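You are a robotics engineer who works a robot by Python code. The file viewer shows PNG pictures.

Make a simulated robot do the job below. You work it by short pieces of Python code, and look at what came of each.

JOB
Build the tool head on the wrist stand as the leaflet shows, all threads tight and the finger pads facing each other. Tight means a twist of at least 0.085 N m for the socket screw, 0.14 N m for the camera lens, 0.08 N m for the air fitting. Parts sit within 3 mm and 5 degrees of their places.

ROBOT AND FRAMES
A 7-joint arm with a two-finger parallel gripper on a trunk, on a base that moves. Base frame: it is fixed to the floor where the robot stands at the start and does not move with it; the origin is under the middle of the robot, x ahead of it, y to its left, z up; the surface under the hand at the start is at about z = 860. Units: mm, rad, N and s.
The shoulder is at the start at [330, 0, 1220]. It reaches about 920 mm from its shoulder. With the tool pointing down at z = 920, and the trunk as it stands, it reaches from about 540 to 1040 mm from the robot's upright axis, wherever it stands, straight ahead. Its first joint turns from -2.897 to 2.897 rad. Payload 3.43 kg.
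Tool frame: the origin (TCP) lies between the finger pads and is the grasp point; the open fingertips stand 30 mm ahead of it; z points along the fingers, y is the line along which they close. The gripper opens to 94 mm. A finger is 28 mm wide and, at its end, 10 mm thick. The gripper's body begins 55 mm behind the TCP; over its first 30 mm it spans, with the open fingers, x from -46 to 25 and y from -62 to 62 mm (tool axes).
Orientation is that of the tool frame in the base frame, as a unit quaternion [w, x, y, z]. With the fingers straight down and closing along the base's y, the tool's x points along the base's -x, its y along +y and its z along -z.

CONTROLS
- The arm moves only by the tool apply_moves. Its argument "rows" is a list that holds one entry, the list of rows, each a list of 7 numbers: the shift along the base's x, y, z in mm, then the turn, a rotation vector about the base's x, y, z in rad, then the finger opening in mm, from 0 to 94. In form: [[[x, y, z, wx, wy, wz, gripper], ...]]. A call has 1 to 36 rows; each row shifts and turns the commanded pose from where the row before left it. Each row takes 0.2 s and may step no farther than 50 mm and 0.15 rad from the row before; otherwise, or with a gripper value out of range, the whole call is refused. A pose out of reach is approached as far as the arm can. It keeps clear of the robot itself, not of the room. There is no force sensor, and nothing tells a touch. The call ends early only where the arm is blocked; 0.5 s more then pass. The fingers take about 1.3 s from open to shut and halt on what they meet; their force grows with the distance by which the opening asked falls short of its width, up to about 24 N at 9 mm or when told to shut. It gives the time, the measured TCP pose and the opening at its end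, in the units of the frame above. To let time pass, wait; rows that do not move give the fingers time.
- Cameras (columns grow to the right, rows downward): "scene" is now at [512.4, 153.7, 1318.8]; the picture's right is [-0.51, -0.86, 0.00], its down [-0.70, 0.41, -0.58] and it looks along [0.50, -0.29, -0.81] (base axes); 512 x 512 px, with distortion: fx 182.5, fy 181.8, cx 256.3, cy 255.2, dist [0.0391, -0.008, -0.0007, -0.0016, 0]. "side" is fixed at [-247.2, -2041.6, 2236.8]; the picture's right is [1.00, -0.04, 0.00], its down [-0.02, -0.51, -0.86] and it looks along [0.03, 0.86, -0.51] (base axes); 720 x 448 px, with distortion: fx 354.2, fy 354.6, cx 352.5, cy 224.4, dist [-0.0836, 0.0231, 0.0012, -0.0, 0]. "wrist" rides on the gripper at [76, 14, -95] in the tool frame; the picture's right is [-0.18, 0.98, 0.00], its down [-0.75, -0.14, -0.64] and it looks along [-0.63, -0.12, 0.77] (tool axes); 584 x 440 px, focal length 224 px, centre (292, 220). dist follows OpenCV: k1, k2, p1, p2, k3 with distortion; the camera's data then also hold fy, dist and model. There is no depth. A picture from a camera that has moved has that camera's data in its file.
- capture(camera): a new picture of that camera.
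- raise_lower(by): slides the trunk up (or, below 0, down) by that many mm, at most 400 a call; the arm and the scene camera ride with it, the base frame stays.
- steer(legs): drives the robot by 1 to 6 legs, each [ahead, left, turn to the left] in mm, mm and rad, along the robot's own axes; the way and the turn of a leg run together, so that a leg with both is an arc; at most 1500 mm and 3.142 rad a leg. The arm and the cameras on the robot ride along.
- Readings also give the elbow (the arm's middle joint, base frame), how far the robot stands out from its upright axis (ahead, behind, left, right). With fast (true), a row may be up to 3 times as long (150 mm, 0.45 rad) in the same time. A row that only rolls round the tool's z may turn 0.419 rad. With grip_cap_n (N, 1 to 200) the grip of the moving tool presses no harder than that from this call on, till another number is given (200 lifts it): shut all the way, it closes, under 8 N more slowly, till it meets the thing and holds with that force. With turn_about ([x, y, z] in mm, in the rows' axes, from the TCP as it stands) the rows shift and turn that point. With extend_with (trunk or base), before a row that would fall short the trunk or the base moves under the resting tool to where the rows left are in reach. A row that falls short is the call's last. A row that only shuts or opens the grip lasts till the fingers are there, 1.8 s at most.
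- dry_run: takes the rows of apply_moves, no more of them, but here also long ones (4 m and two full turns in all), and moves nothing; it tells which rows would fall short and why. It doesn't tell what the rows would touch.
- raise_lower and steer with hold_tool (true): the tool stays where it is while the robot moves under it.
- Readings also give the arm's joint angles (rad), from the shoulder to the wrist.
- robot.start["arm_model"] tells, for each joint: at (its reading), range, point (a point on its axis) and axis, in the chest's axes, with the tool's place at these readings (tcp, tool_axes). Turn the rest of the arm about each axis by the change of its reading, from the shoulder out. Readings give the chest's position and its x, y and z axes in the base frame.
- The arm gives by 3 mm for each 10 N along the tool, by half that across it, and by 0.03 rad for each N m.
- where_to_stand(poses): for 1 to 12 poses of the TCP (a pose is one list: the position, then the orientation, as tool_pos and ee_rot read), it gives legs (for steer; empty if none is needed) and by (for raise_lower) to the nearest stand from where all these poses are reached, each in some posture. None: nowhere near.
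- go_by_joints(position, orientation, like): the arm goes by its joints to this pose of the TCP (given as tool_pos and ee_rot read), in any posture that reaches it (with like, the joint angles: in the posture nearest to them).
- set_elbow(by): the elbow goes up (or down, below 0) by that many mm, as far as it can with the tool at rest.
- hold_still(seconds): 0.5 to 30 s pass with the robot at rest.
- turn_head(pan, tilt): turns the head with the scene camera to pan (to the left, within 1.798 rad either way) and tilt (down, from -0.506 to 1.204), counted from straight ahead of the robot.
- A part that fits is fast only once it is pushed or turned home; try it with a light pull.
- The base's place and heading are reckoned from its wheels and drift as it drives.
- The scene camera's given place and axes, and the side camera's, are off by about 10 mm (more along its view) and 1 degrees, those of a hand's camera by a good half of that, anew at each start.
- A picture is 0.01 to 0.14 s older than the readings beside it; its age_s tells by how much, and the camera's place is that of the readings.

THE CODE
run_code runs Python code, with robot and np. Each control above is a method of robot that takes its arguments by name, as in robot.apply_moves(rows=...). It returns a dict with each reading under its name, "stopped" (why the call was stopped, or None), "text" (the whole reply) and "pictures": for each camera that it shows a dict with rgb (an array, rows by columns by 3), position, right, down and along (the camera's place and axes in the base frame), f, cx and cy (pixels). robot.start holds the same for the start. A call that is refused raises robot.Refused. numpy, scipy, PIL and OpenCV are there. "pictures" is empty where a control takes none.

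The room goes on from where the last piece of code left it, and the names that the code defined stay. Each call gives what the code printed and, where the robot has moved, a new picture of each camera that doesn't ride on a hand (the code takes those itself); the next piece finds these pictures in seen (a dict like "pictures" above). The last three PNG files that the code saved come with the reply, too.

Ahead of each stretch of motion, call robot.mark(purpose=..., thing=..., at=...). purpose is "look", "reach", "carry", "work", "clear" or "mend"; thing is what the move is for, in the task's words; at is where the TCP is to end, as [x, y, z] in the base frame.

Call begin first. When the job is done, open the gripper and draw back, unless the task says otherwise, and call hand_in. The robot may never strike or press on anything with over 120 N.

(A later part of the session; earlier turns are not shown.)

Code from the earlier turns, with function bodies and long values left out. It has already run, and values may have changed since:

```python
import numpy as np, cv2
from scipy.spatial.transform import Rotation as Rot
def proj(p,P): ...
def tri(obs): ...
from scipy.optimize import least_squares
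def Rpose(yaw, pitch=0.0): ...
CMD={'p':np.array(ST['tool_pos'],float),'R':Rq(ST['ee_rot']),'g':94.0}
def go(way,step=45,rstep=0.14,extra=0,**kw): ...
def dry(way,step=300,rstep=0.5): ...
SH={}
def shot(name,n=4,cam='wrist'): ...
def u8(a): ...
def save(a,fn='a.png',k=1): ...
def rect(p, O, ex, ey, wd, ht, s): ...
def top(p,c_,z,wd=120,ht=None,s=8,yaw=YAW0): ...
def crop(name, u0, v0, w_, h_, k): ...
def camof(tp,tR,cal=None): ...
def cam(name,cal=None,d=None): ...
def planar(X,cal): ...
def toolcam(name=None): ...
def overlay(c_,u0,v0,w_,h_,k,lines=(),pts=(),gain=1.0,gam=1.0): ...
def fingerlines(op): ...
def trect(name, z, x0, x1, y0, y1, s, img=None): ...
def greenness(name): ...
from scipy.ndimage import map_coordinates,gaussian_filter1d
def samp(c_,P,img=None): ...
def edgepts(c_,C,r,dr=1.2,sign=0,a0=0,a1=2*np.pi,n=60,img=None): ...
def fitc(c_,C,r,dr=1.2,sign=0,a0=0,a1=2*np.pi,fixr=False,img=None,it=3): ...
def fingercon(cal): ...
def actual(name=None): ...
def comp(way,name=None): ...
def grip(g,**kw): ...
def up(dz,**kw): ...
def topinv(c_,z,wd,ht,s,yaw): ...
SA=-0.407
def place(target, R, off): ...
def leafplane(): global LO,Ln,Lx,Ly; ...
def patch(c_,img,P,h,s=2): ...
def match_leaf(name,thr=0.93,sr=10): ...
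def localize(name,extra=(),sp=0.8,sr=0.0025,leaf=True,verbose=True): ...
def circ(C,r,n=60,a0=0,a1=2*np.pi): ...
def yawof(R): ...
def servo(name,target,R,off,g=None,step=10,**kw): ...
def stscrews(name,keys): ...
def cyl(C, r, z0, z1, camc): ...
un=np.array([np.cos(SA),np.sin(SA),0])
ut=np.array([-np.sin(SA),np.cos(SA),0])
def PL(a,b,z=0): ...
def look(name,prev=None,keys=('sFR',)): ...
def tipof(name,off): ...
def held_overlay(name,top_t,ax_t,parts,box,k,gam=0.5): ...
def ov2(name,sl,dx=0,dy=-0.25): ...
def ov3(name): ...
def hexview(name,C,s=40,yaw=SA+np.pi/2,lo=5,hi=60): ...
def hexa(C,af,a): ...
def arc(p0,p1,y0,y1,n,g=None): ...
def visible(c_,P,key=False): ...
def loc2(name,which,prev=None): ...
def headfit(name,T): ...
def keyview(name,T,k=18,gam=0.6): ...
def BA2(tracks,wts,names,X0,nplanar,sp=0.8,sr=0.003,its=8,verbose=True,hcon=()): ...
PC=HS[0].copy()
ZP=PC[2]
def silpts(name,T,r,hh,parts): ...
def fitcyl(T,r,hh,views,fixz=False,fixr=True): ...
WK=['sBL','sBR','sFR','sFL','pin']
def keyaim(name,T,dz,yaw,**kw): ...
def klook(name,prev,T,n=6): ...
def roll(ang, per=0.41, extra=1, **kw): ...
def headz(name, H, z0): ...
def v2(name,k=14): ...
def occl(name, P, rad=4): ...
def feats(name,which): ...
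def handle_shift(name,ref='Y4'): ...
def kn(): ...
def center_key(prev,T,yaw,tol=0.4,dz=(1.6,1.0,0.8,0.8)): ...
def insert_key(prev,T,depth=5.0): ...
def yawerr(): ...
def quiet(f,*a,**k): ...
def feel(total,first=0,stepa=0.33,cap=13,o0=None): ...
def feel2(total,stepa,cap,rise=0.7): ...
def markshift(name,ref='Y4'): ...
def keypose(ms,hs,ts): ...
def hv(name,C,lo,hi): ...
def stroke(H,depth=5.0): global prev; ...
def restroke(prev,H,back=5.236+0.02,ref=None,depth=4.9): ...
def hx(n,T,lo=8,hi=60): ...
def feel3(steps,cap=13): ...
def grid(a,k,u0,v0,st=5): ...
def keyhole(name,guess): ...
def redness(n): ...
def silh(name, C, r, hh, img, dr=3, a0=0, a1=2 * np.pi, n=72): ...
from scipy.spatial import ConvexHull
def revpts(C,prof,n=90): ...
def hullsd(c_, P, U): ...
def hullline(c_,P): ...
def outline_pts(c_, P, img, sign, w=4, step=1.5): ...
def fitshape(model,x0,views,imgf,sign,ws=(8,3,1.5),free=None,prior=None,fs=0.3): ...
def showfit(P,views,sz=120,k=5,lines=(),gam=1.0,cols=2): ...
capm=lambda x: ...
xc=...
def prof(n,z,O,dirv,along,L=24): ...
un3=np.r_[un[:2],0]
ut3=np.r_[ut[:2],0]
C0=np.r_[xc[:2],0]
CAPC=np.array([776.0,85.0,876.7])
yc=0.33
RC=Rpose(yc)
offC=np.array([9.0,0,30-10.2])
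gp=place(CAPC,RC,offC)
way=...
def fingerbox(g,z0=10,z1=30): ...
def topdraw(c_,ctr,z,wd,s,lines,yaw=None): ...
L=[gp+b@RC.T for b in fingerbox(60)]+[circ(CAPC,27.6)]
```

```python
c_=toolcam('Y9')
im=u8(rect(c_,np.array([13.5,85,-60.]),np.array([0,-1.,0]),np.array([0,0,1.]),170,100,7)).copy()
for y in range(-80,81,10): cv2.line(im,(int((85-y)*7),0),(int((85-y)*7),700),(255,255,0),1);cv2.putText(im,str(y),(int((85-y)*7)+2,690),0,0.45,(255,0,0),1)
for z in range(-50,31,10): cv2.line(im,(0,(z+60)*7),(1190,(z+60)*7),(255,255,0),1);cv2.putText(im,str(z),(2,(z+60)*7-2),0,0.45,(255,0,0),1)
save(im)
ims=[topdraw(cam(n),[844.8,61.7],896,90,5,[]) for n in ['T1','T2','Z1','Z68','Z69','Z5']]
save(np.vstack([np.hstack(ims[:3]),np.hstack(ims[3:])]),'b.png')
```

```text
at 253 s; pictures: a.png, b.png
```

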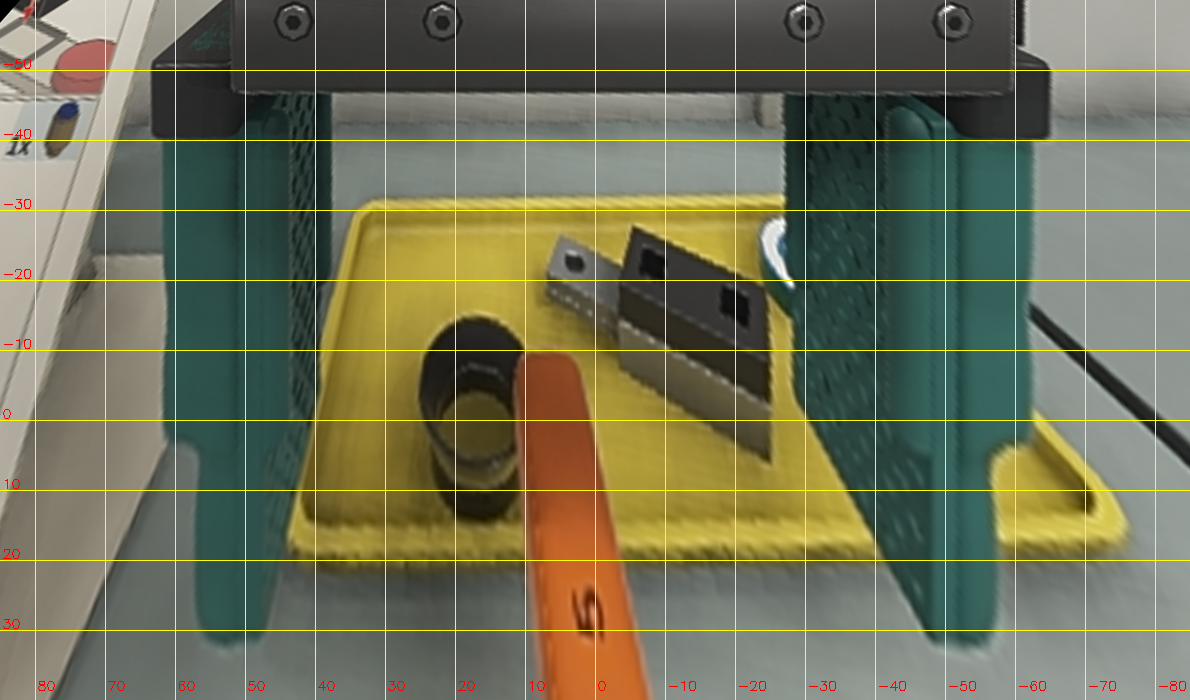

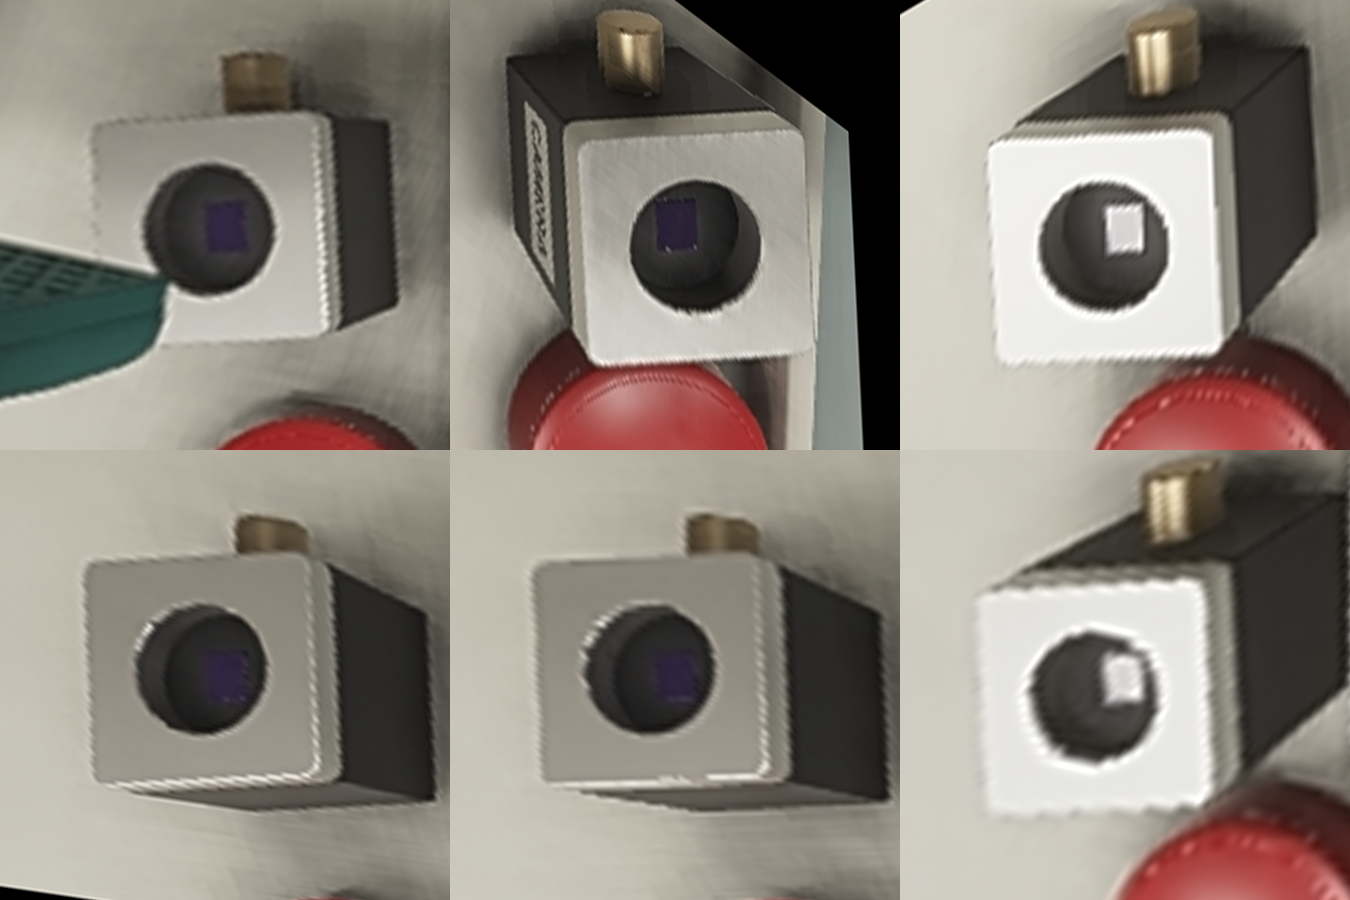

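```python
obs=[]
for n,(x,y) in zip(['T1','T2','Z1','Z68','Z69','Z5'],[(209,229),(696-450,246),(1104-900,247),(201,669-450),(649-450,669-450),(1096-900,696-450)]):
    P=topinv([844.8,61.7],896,90,90,5,SA)(x,y);c_=cam(n);C,r,e=fitc(c_,P,12.8,2,1);obs.append((c_,*proj(c_,C)[0]));print(n,C,r,e)
X,e=tri(obs);print(X,e)
CUBE=X
def sq(C,a,b,az):
    u=np.array([np.cos(az),np.sin(az),0]);v=np.array([-u[1],u[0],0]);return np.array([np.array(C)+i*a/2*u+j*b/2*v for i,j in[(1,1),(1,-1),(-1,-1),(-1,1),(1,1)]])
ims=[topdraw(cam(n),CUBE,CUBE[2],70,6,[sq(CUBE,44,44,SA+0.05),circ(CUBE,12.5)]) for n in ['T1','T2','Z1','Z68','Z69','Z5']]
save(np.vstack([np.hstack(ims[:3]),np.hstack(ims[3:])]),'b.png')
```

```text
T1 [845.14  65.02 896.  ] 13.134532566521575 0.06994586135113634
T2 [839.19  59.61 896.  ] 13.191344455176822 0.07663357635278331
Z1 [842.46  67.29 896.  ] 12.983960915986573 0.09245086189336545
Z68 [847.55  65.52 896.  ] 12.961871559797668 0.12090594022489522
Z69 [847.63  65.89 896.  ] 12.921917491958197 0.11789226987864065
Z5 [843.2   69.18 896.  ] 12.91193288680713 0.17712889337504745
[844.3   61.71 902.52] [array([-0.09,  0.14]), array([-0.06,  0.74]), array([ 0.22, -0.07]), array([0.25, 0.07]), array([-0.07,  0.14]), array([ 0.27, -0.08])]
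at 253 s; pictures: b.png
```

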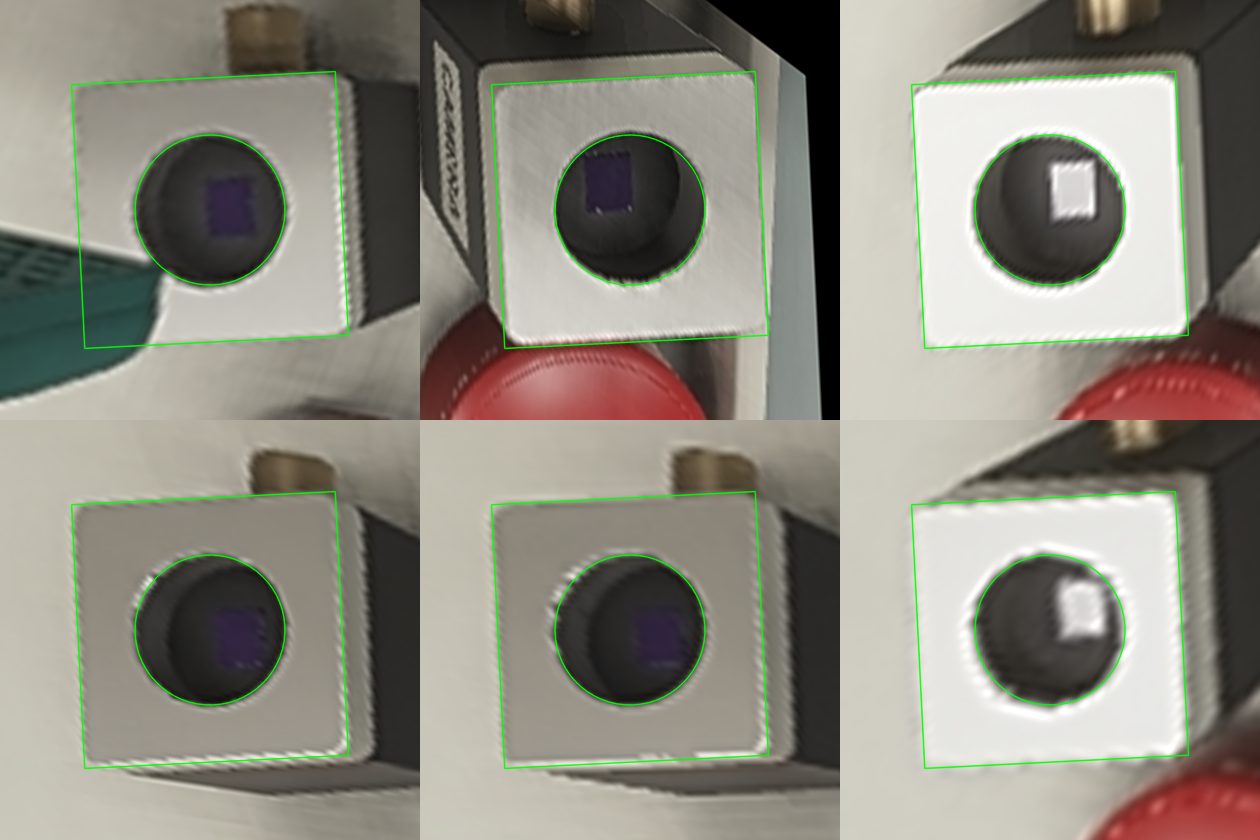

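```python
yc=0.375;RC=Rpose(yc);offC=np.array([9.0,0,30-10.0])
gp=place(CAPC,RC,offC)
robot.mark(purpose='reach',thing='red cap',at=gp.round(1).tolist())
way=[(np.array([818,-320,1038.]),Rpose(-0.22),80),(np.array([790,-30,1015.]),Rpose(0.22),62),(gp+[-0.5,-6,62],RC,60),(gp+[-0.5,0,18],RC,60)]
go(way,extra=2)
shot('C1',6);localize('C1');c_=cam('C1');print(c_['tp']-gp)
save(SH['C1']['rgb'][::-1,::-1],'a.png',2)
x1=fitshape(capm,xc,['C1'],lambda n:np.clip(redness(n),0,0.2),-1,ws=(3,2,1.5),free=[0,1])
L=[c_['tp']+b@c_['tR'].T for b in fingerbox(60)]+[circ(CAPC,27.6)]
save(topdraw(c_,CAPC,873,130,6,L),'b.png')
```

```text
t 256.0 tcp [785.4  87.1 913.6] err [ 1.53 -1.2  -1.1 ] rerr(mrad) [ 4.3  -1.22 -4.92] open 59.9 q [-2.08 -0.76  1.22  1.94  0.7  -1.61  0.95] stopped None
C1 n 6 d [ 0.13  0.41  0.18  0.23 -0.92  0.85] sd [0.62 0.53 0.56] med 0.05 extra []
[ 1.28 -1.63 16.74]
fit [775.44  83.78  28.2  876.7  862.83] {'C1': np.float64(0.29)}
at 256 s; pictures: scene, side, a.png, b.png
```

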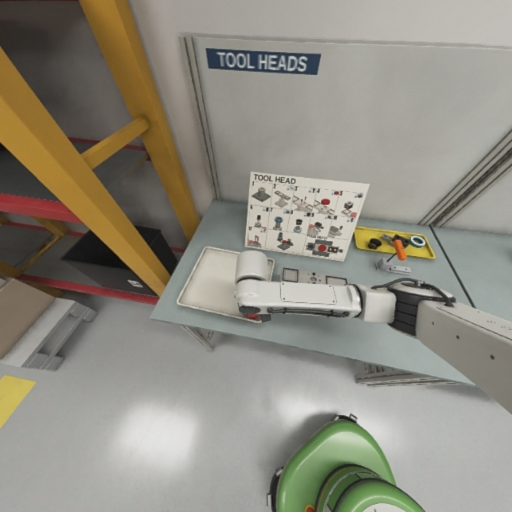

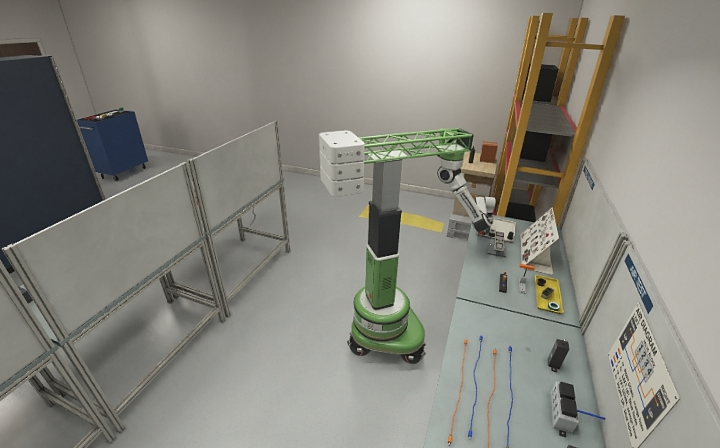

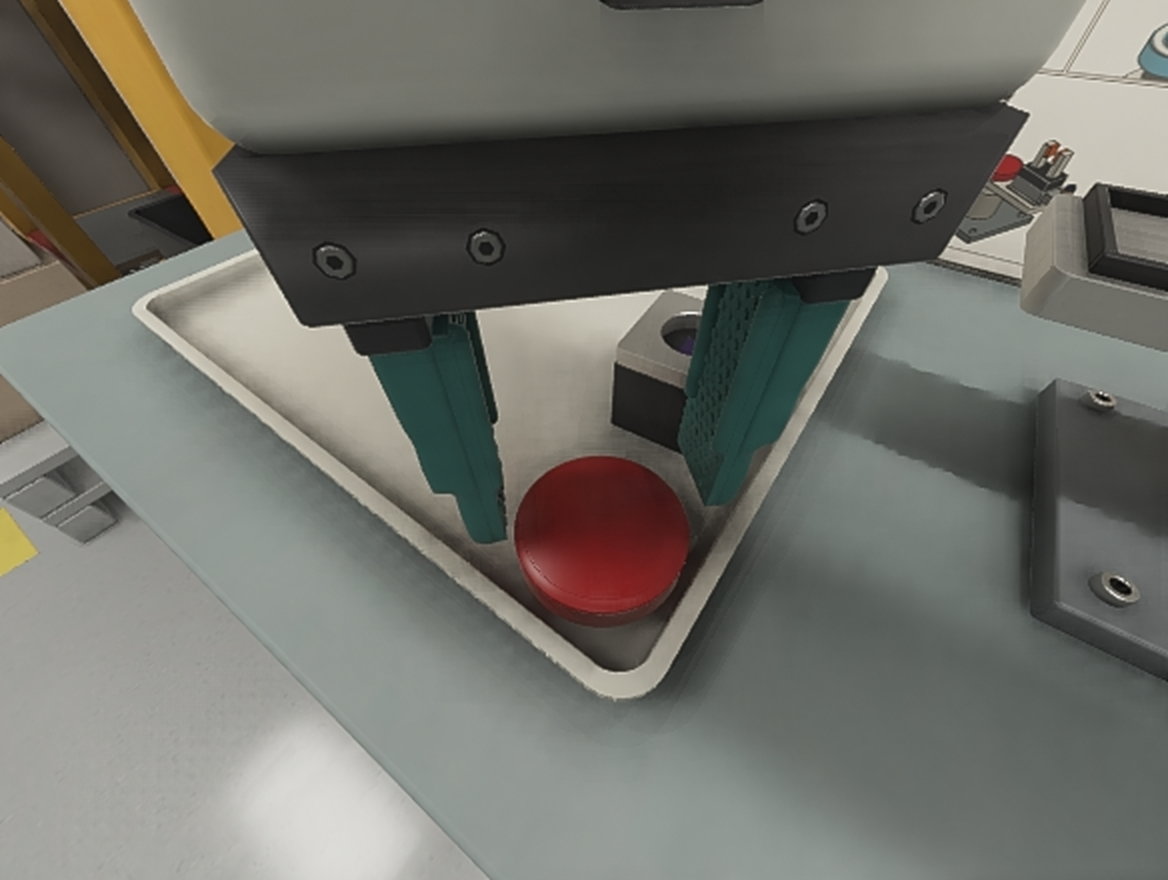

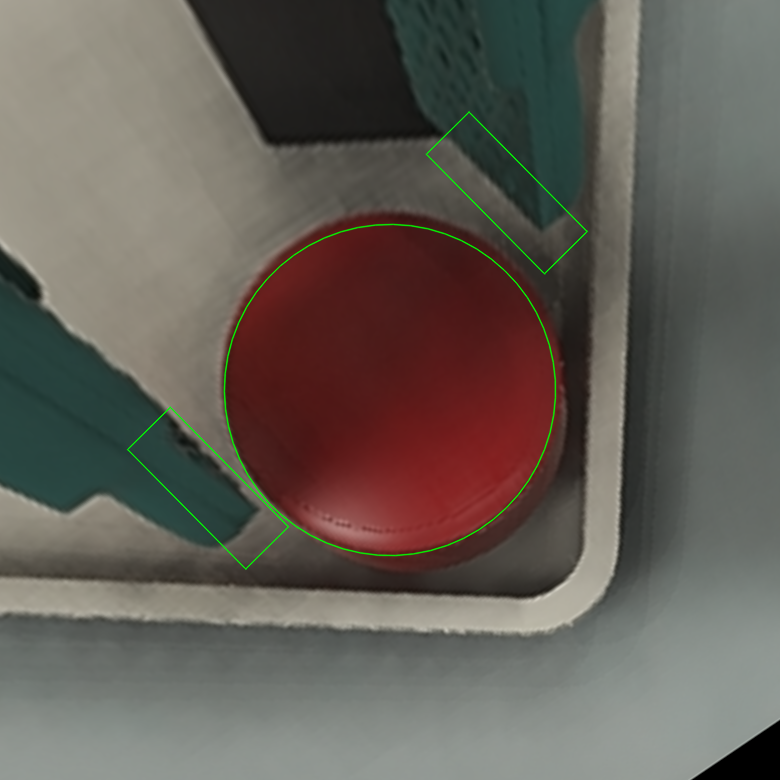

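```python
p0=CMD['p'].copy()
go([(p0+[0.0,1.0,-5],None,None),(p0+[0.0,1.0,-16.6],None,None)],step=6,extra=2)
shot('C2',6);localize('C2');c_=cam('C2');print(c_['tp']-gp)
x1=fitshape(capm,xc,['C2'],lambda n:np.clip(redness(n),0,0.2),-1,ws=(3,2,1.5),free=[0,1])
print('cap in tool',c_['tR'].T@(np.r_[x1[:2],876.7]-c_['tp']))
L=[c_['tp']+b@c_['tR'].T for b in fingerbox(60)]+[circ(np.r_[x1[:2],873],27.6)]
save(topdraw(c_,CAPC,873,130,6,L),'b.png');save(crop('C2',200,170,200,180,5))
```

```text
t 257.1 tcp [784.9  86.1 896.9] err [ 1.03 -3.2  -1.2 ] rerr(mrad) [ 4.68 -3.18 -4.92] open 59.9 q [-2.08 -0.74  1.2   1.91  0.68 -1.58  0.94] stopped None
C2 n 5 d [-0.01  0.77 -0.1   0.22 -0.09  1.38] sd [0.66 0.56 0.56] med 0.07 extra []
[ 0.61 -1.38  0.6 ]
fit [775.86  84.02  28.2  876.7  862.83] {'C2': np.float64(0.31)}
cap in tool [ 9.65  0.56 20.56]
at 257 s; pictures: scene, side, b.png, a.png
```

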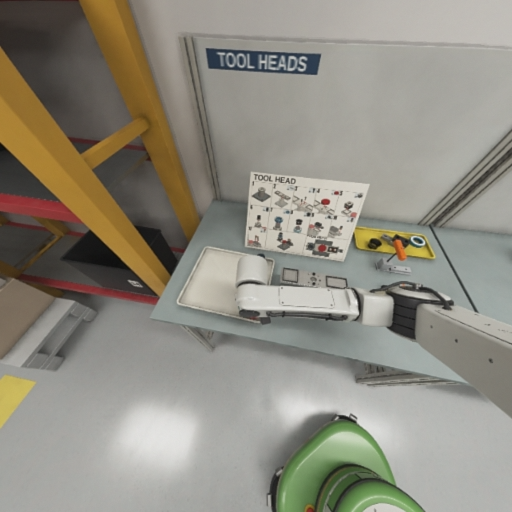

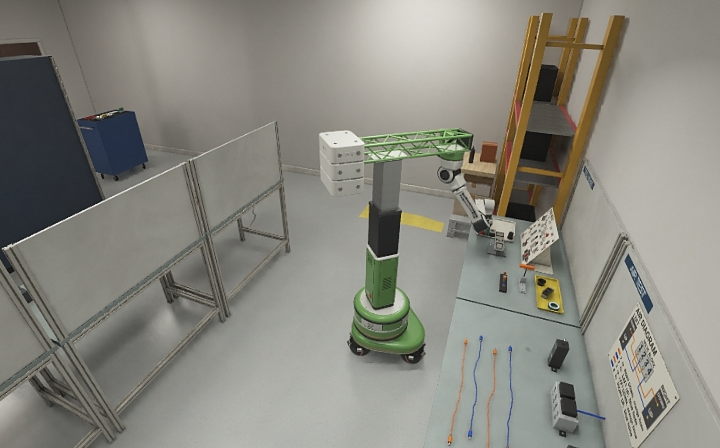

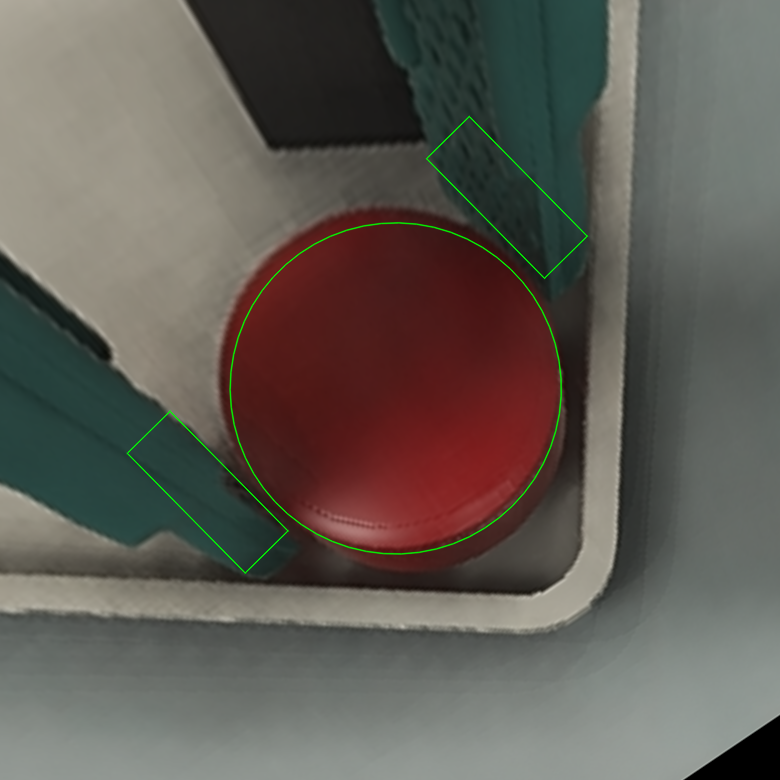

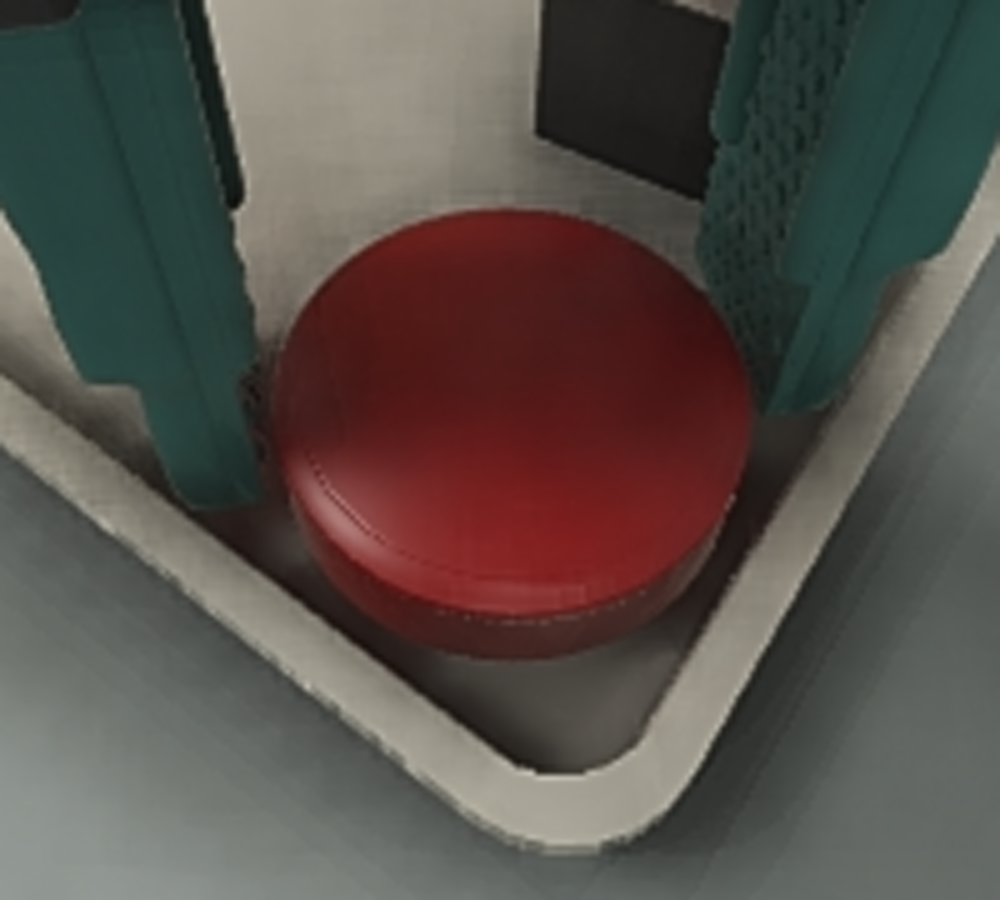

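```python
grip(0)
shot('C3',6);c_=cam('C3')
x1=fitshape(capm,x1,['C3'],lambda n:np.clip(redness(n),0,0.2),-1,ws=(3,2,1.5),free=[0,1])
print('cap in tool',c_['tR'].T@(np.r_[x1[:2],876.7]-c_['tp']))
save(crop('C3',200,170,200,180,5))
```

```text
t 258.3 tcp [783.7  87.6 897.3] err [-0.17 -1.7  -0.8 ] rerr(mrad) [ 6.64 -2.81 -4.92] open 54.6 q [-2.08 -0.74  1.2   1.91  0.68 -1.58  0.94] stopped None
fit [775.1   83.57  28.2  876.7  862.83] {'C3': np.float64(0.41)}
cap in tool [10.15 -0.17 20.51]
at 258 s; pictures: scene, side, a.png
```

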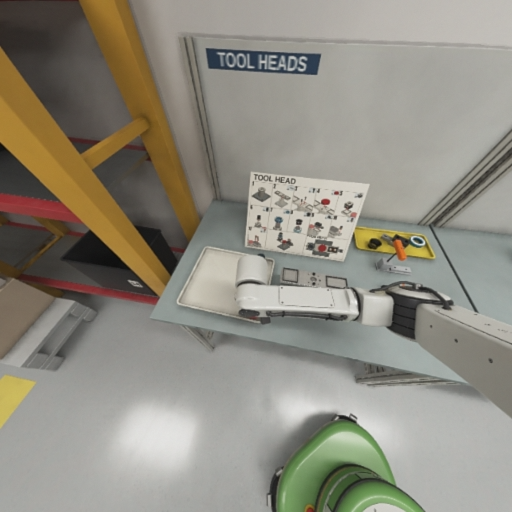

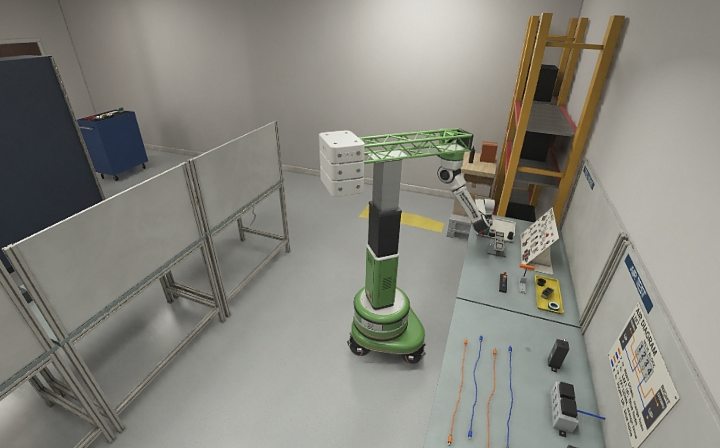

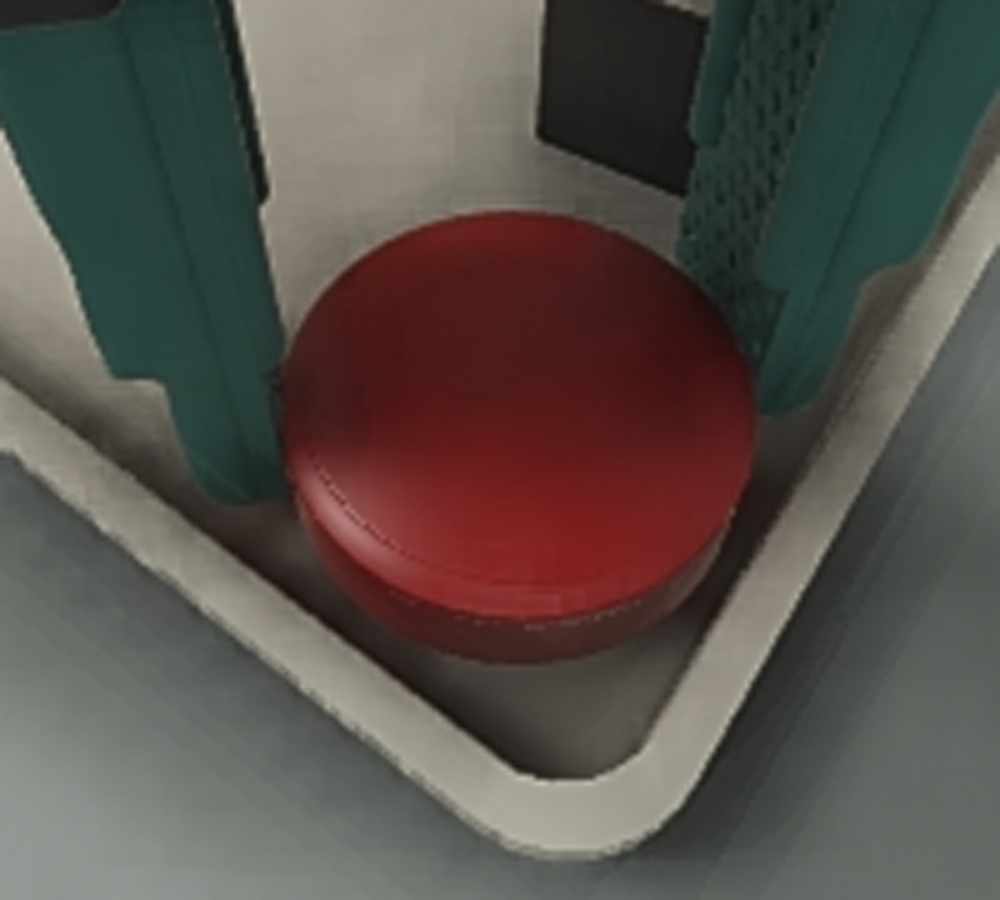

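```python
offCb=np.array([10.15,-0.1,34.3]);RP=Rpose(SA+np.pi/2)
PCz=np.r_[PC[:2],ZP]
fin=place(PCz,RP,offCb);robot.mark(purpose='carry',thing='red cap',at=fin.round(1).tolist())
p0=CMD['p'].copy()
way=[(p0+[-0.5,1,25],None,None),(p0+[2,-6,85],Rpose(0.5),None),(np.array([803,-45,1014.]),Rpose(0.9),None),(fin+[-1,6,27],RP,None),(fin+[-1,1.5,10.5],RP,None)]
go(way,extra=2)
shot('C4',6);loc2('C4',WK,'P4');c_=cam('C4')
print(tipof('C4',offCb)-PCz, Rot.from_matrix(c_['tR']@RP.T).as_rotvec())
save(SH['C4']['rgb'][::-1,::-1],'a.png',2)
```

```text
t 260.8 tcp [ 812.2 -122.3  989.8] err [ 0.16 -3.04  0.53] rerr(mrad) [ 5.01  3.3  -6.1 ] open 54.4 q [-1.6  -0.93  1.28  2.12  0.89 -1.69 -0.22] stopped None
['sFR'] C4 n 37 d [-0.36  1.13  0.74 -1.36  0.06  0.6 ] sd [0.14 0.13 0.22] med 0.05 extra [0.03]
[-0.63 -0.87 11.03] [ 0.  0. -0.]
at 261 s; pictures: scene, side, a.png
```

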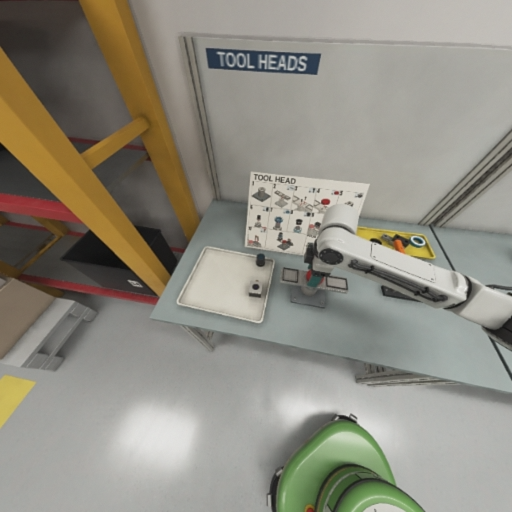

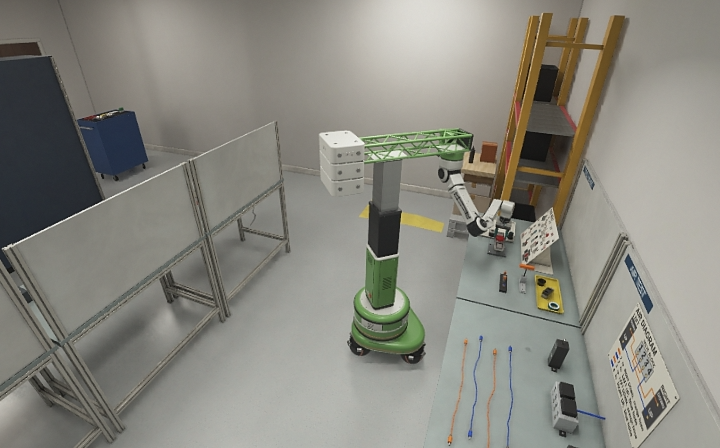

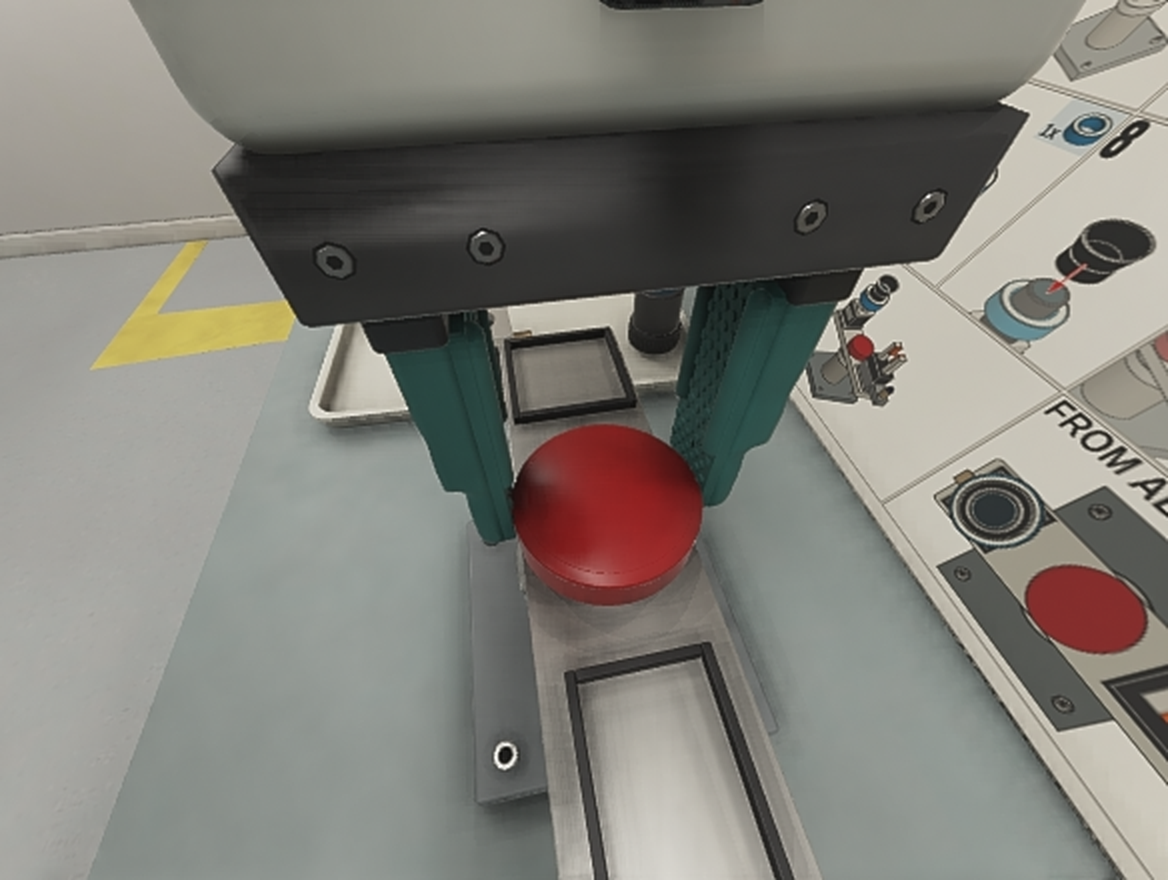

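```python
zt=tipof('C4',[10.15,0,20.5])[2]
x0=np.r_[tipof('C4',offCb)[:2],28.0,zt,zt-13.85]
x2=fitshape(capm,x0,['C4'],lambda n:np.clip(redness(n),0,0.2),-1,ws=(3,2,1.5),free=[0,1,2])
print('cap in tool',c_['tR'].T@(np.r_[x2[:2],zt-7]-c_['tp']))
x3=fitshape(capm,x0,['C4'],lambda n:SH[n]['rgb'][...,1],1,ws=(3,2,1.5),free=[0,1,2])
print('cap in tool',c_['tR'].T@(np.r_[x3[:2],zt-7]-c_['tp']))
a=showfit(capm(x3),['C4'],sz=120,k=8,cols=1,lines=[(circ(PCz,27.5),(0,200,255))]);save(a)
pins=[PL(a_,b_,ZP+2) for a_ in(-16,16) for b_ in(-16,16)]
save(np.hstack([topdraw(cam(n),PCz,ZP+1,66,9,[circ(p,1.5) for p in pins]+[circ(PCz,27.5)]) for n in ['P4','Z69']]),'b.png')
```

```text
fit [ 808.48 -130.75   27.83  969.3   955.45] {'C4': np.float64(0.3)}
cap in tool [ 9.91  0.02 27.5 ]
fit [ 808.42 -130.88   27.6   969.3   955.45] {'C4': np.float64(0.1)}
cap in tool [10.05  0.03 27.5 ]
at 261 s; pictures: a.png, b.png
```

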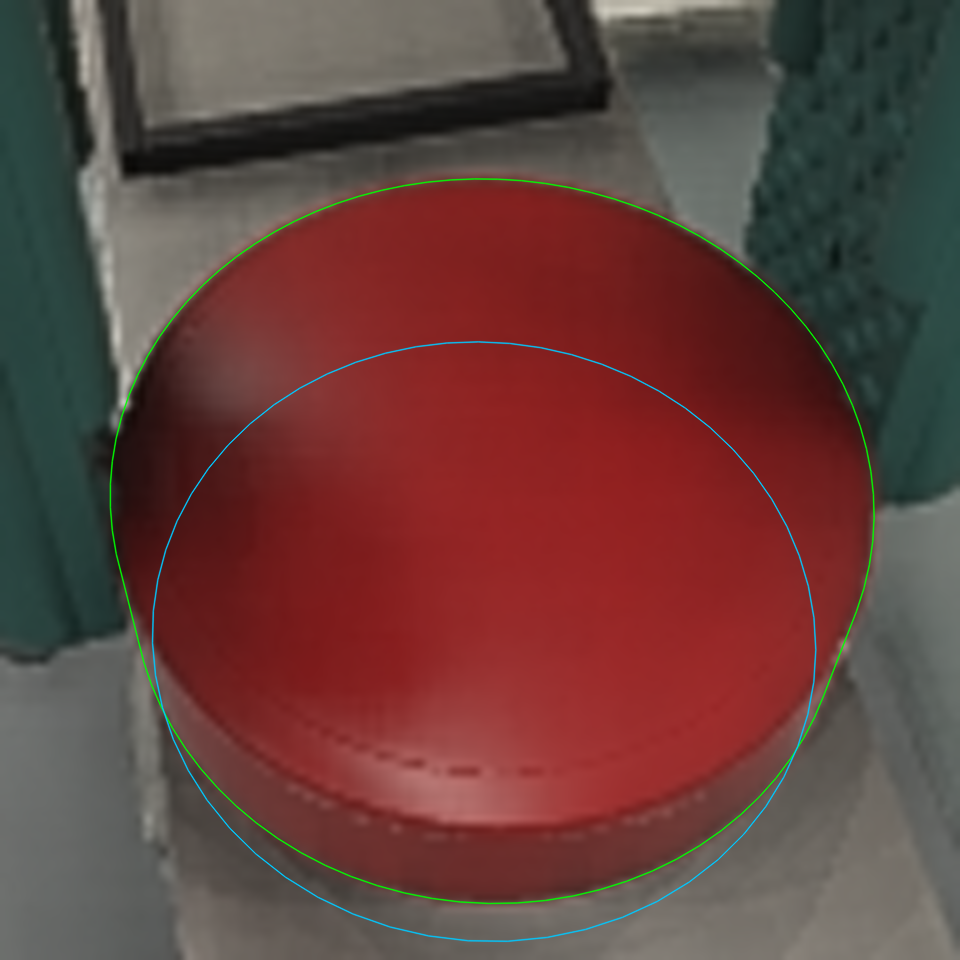

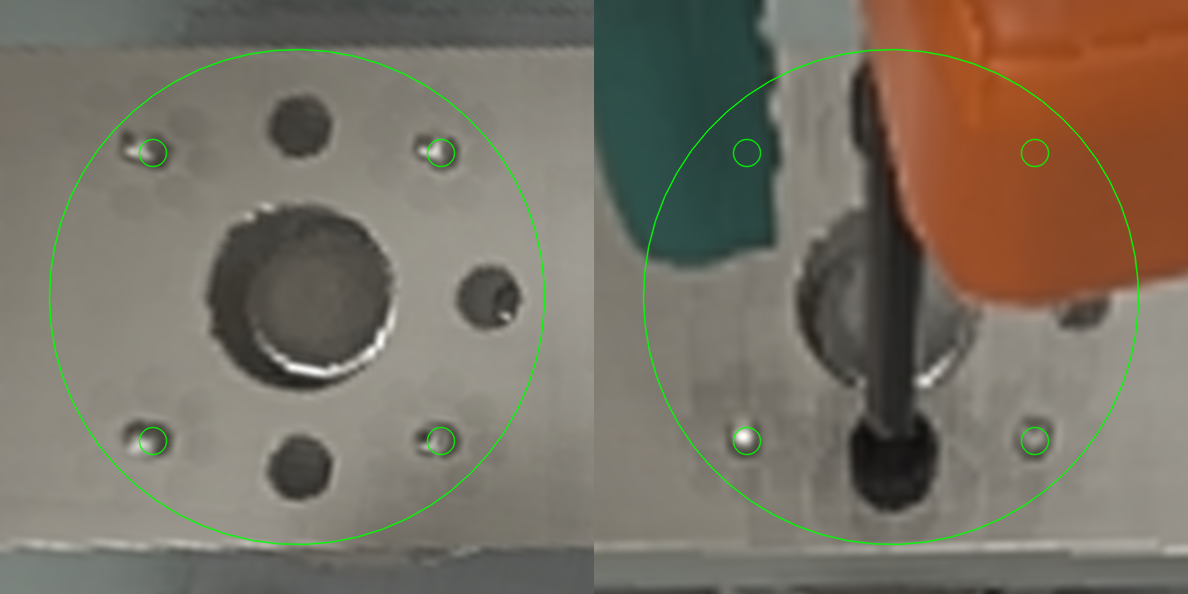

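```python
offCb=np.array([10.05,0.03,34.3]);d=tipof('C4',offCb)-PCz
go([(CMD['p']+[-0.6*d[0],-0.6*d[1],-(d[2]-5.0)],None,None)],extra=2)
shot('C5',6);loc2('C5',WK,'C4');d=tipof('C5',offCb)-PCz;print(d)
```

```text
t 261.5 tcp [ 813.7 -121.5  982.6] err [ 1.23 -2.68 -0.65] rerr(mrad) [ 3.34  2.2  -6.1 ] open 54.4 q [-1.6  -0.93  1.27  2.11  0.88 -1.68 -0.23] stopped None
['sFR'] C5 n 34 d [-0.63 -0.06  1.31  0.77 -1.    1.41] sd [0.15 0.13 0.23] med 0.06 extra [0.08]
[-0.05 -0.34  4.49]
at 262 s; pictures: scene, side
```

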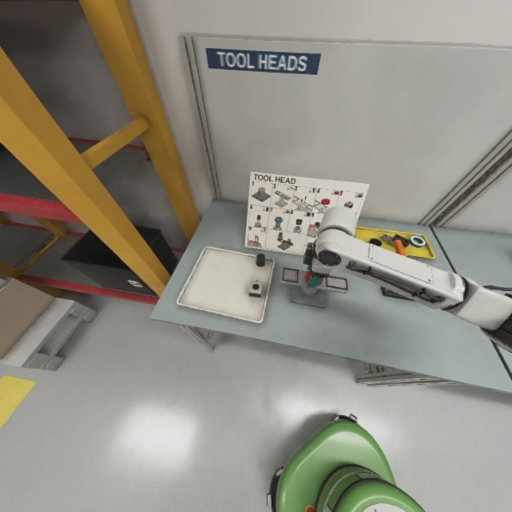

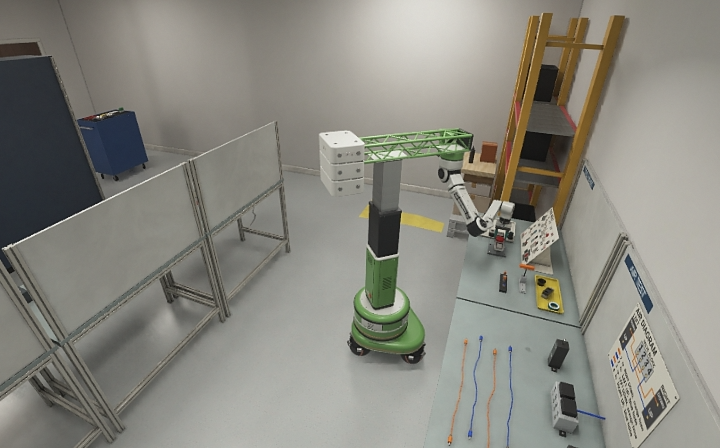

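```python
robot.mark(purpose='work',thing='red cap',at=fin.round(1).tolist())
go([(CMD['p']+[0,0.15,-(d[2]+2.0)],None,None)],extra=2,step=3)
shot('C6',6);loc2('C6',WK,'C5');d=tipof('C6',offCb)-PCz;print(d)
def capfit(name):
    c_=cam(name);zt=tipof(name,[10.05,0,20.5])[2]
    x=fitshape(capm,np.r_[tipof(name,offCb)[:2],27.6,zt,zt-13.85],[name],lambda n:SH[n]['rgb'][...,1],1,ws=(3,2,1.5),free=[0,1])
    print('cap in tool',c_['tR'].T@(np.r_[x[:2],zt-7]-c_['tp']));return x
x=capfit('C6')
save(showfit(capm(x),['C6'],sz=120,k=8,cols=1,lines=[(circ(PCz,27.5),(0,200,255))]))
```

```text
t 262.6 tcp [ 811.9 -121.1  981.1] err [-0.57 -2.43  4.34] rerr(mrad) [ 1.67  1.1  -6.1 ] open 54.4 q [-1.6  -0.92  1.27  2.1   0.87 -1.67 -0.23] stopped None
['sFR'] C6 n 34 d [ 0.03 -1.07  0.18 -0.9  -0.18  0.7 ] sd [0.15 0.13 0.23] med 0.05 extra [0.04]
[-0.44 -0.62  2.27]
fit [ 808.67 -130.74   27.6   960.54  946.69] {'C6': np.float64(0.1)}
cap in tool [10.04  0.04 27.5 ]
at 263 s; pictures: scene, side, a.png
```

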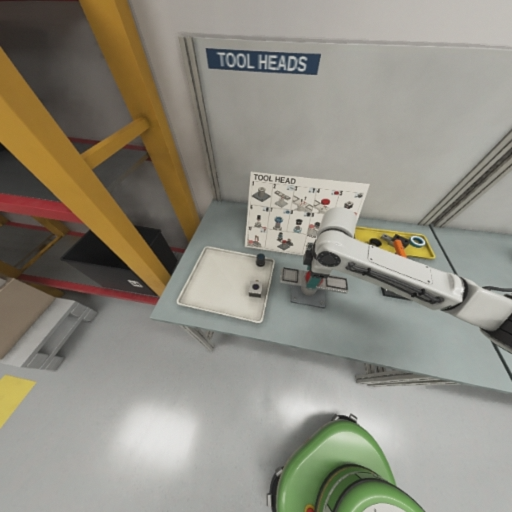

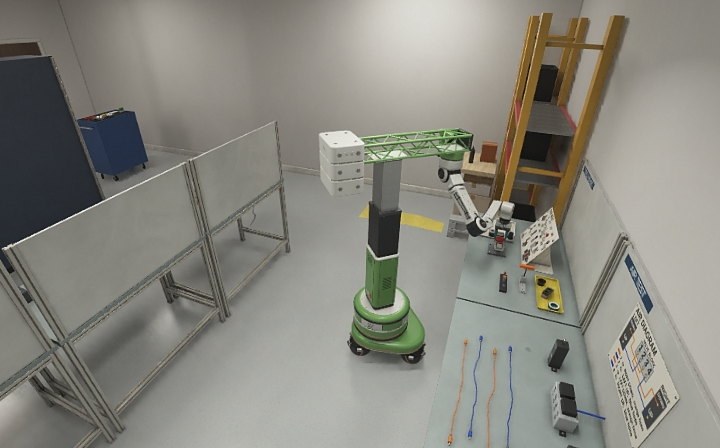

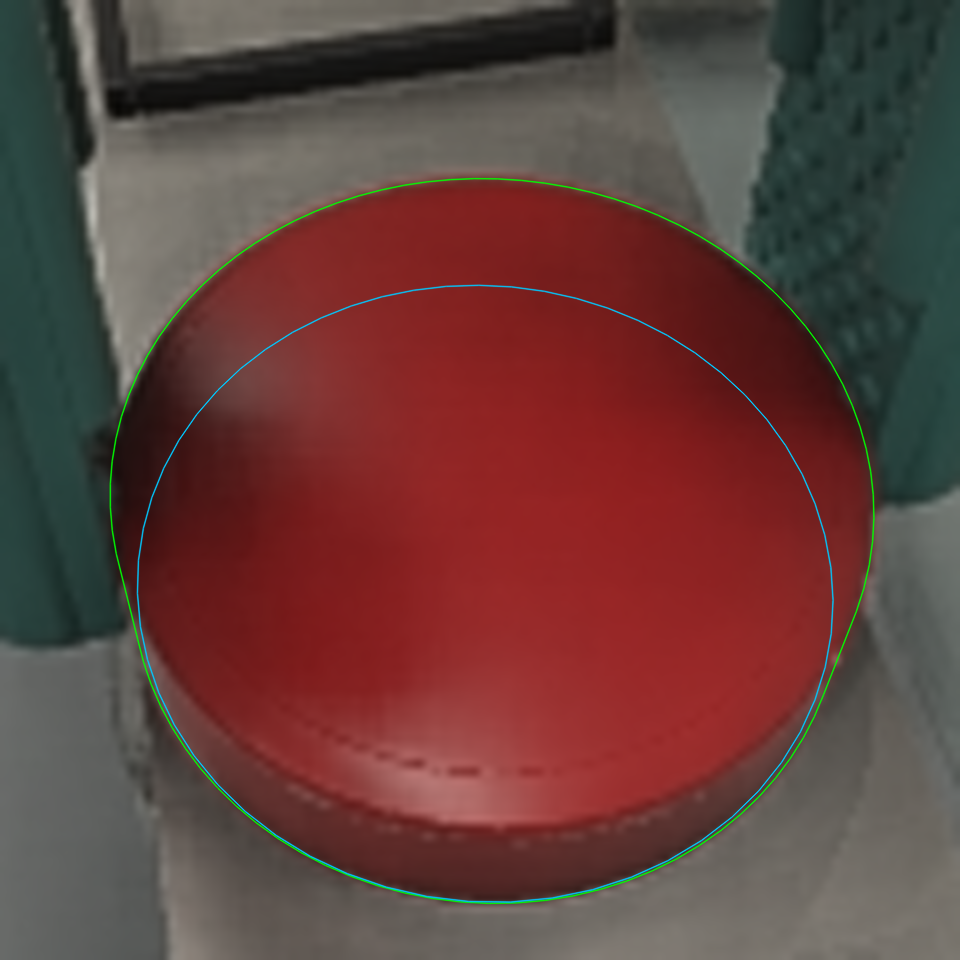

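```python
for n in ['C1','C2','C3']:
    try:
        loc2(n,['sFL','sBL']);print(cam(n)['tp'])
    except Exception as e: print(n,e)
```

```text
['sFL', 'sBL'] C1 n 6 d [-0.01  0.65  0.28  2.04 -2.3   0.65] sd [0.12 0.4  0.46] med 0.1 extra [0.11 0.3 ]
[785.52  86.9  913.54]
['sBL'] C2 n 5 d [-0.14  1.07 -0.43  0.68 -2.14  0.74] sd [0.27 0.49 0.49] med 0.05 extra [0.03]
[784.86  87.22 896.97]
['sBL'] C3 n 5 d [ 0.78  0.39 -0.01  0.31 -1.68 -0.05] sd [0.26 0.49 0.49] med 0.04 extra [0.03]
[785.22  87.72 897.24]
at 263 s; pictures: none, as the robot has not moved
```

```python
def capm2(x):
    r,zt,zb,rr=x[2],x[3],x[4],x[5]
    pr=[(r,zb)]+[(r-rr+rr*np.cos(a),zt-rr+rr*np.sin(a)) for a in np.linspace(0,np.pi/2,5)]
    return revpts(x[:2],pr)
gch=lambda n:SH[n]['rgb'][...,1]
for vs in (['T1','Z1','Z28','Z2','Z54','Z29','Z60','Z10'],['T1','Z1','Z28','Z2','Z54','C1'],['T1','T2','T3','Z28','C1','C2']):
    x=fitshape(capm2,[776,85,27.8,876.9,863,2],vs,gch,1,ws=(2,1.5,1.5),free=[0,1,2,3,4])
for n in ['C4','C5','C6']:
    zt=tipof(n,[10.05,0,20.5])[2]
    x=fitshape(capm2,np.r_[tipof(n,offCb)[:2],27.6,zt,zt-13.85,2],[n],gch,1,ws=(2,1.5),free=[0,1,2,3])
    print(zt-13.85)
# cube's lower corners
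ims=[]
for n in ['T1','T2','Z1','Z68','C1','Z28']:
    c_=cam(n);B=sq([CUBE[0],CUBE[1],863],44,44,SA+0.05);u=np.array([583,439])-proj(c_,B.mean(0))[0]
    ims.append(overlay(c_,int(np.clip(u[0]-45,0,494)),int(np.clip(u[1]-45,0,350)),90,90,5,[(B,(0,255,0))],gam=0.7))
save(np.vstack([np.hstack(ims[:3]),np.hstack(ims[3:])]))
```

```text
fit [776.6   84.83  27.84 876.65 862.7    2.  ] {'T1': np.float64(0.21), 'Z1': np.float64(0.31), 'Z28': np.float64(0.25), 'Z2': np.float64(0.37), 'Z54': np.float64(0.39), 'Z29': np.float64(0.28), 'Z60': np.float64(0.12), 'Z10': np.float64(0.4)}
fit [776.5   84.9   27.86 876.25 862.62   2.  ] {'T1': np.float64(0.21), 'Z1': np.float64(0.41), 'Z28': np.float64(0.39), 'Z2': np.float64(0.38), 'Z54': np.float64(0.32), 'C1': np.float64(0.6)}
fit [776.28  84.62  27.7  876.39 862.03   2.  ] {'T1': np.float64(0.33), 'T2': np.float64(0.62), 'T3': np.float64(0.53), 'Z28': np.float64(0.5), 'C1': np.float64(0.38), 'C2': np.float64(0.32)}
fit [ 808.43 -130.85   27.65  969.58  955.45    2.  ] {'C4': np.float64(0.16)}
955.4497646854674
fit [ 809.21 -130.24   27.87  962.49  948.91    2.  ] {'C5': np.float64(0.11)}
948.91073560494
fit [ 808.79 -130.55   27.82  960.4   946.69    2.  ] {'C6': np.float64(0.11)}
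946.6888765565474
at 263 s; pictures: a.png
```

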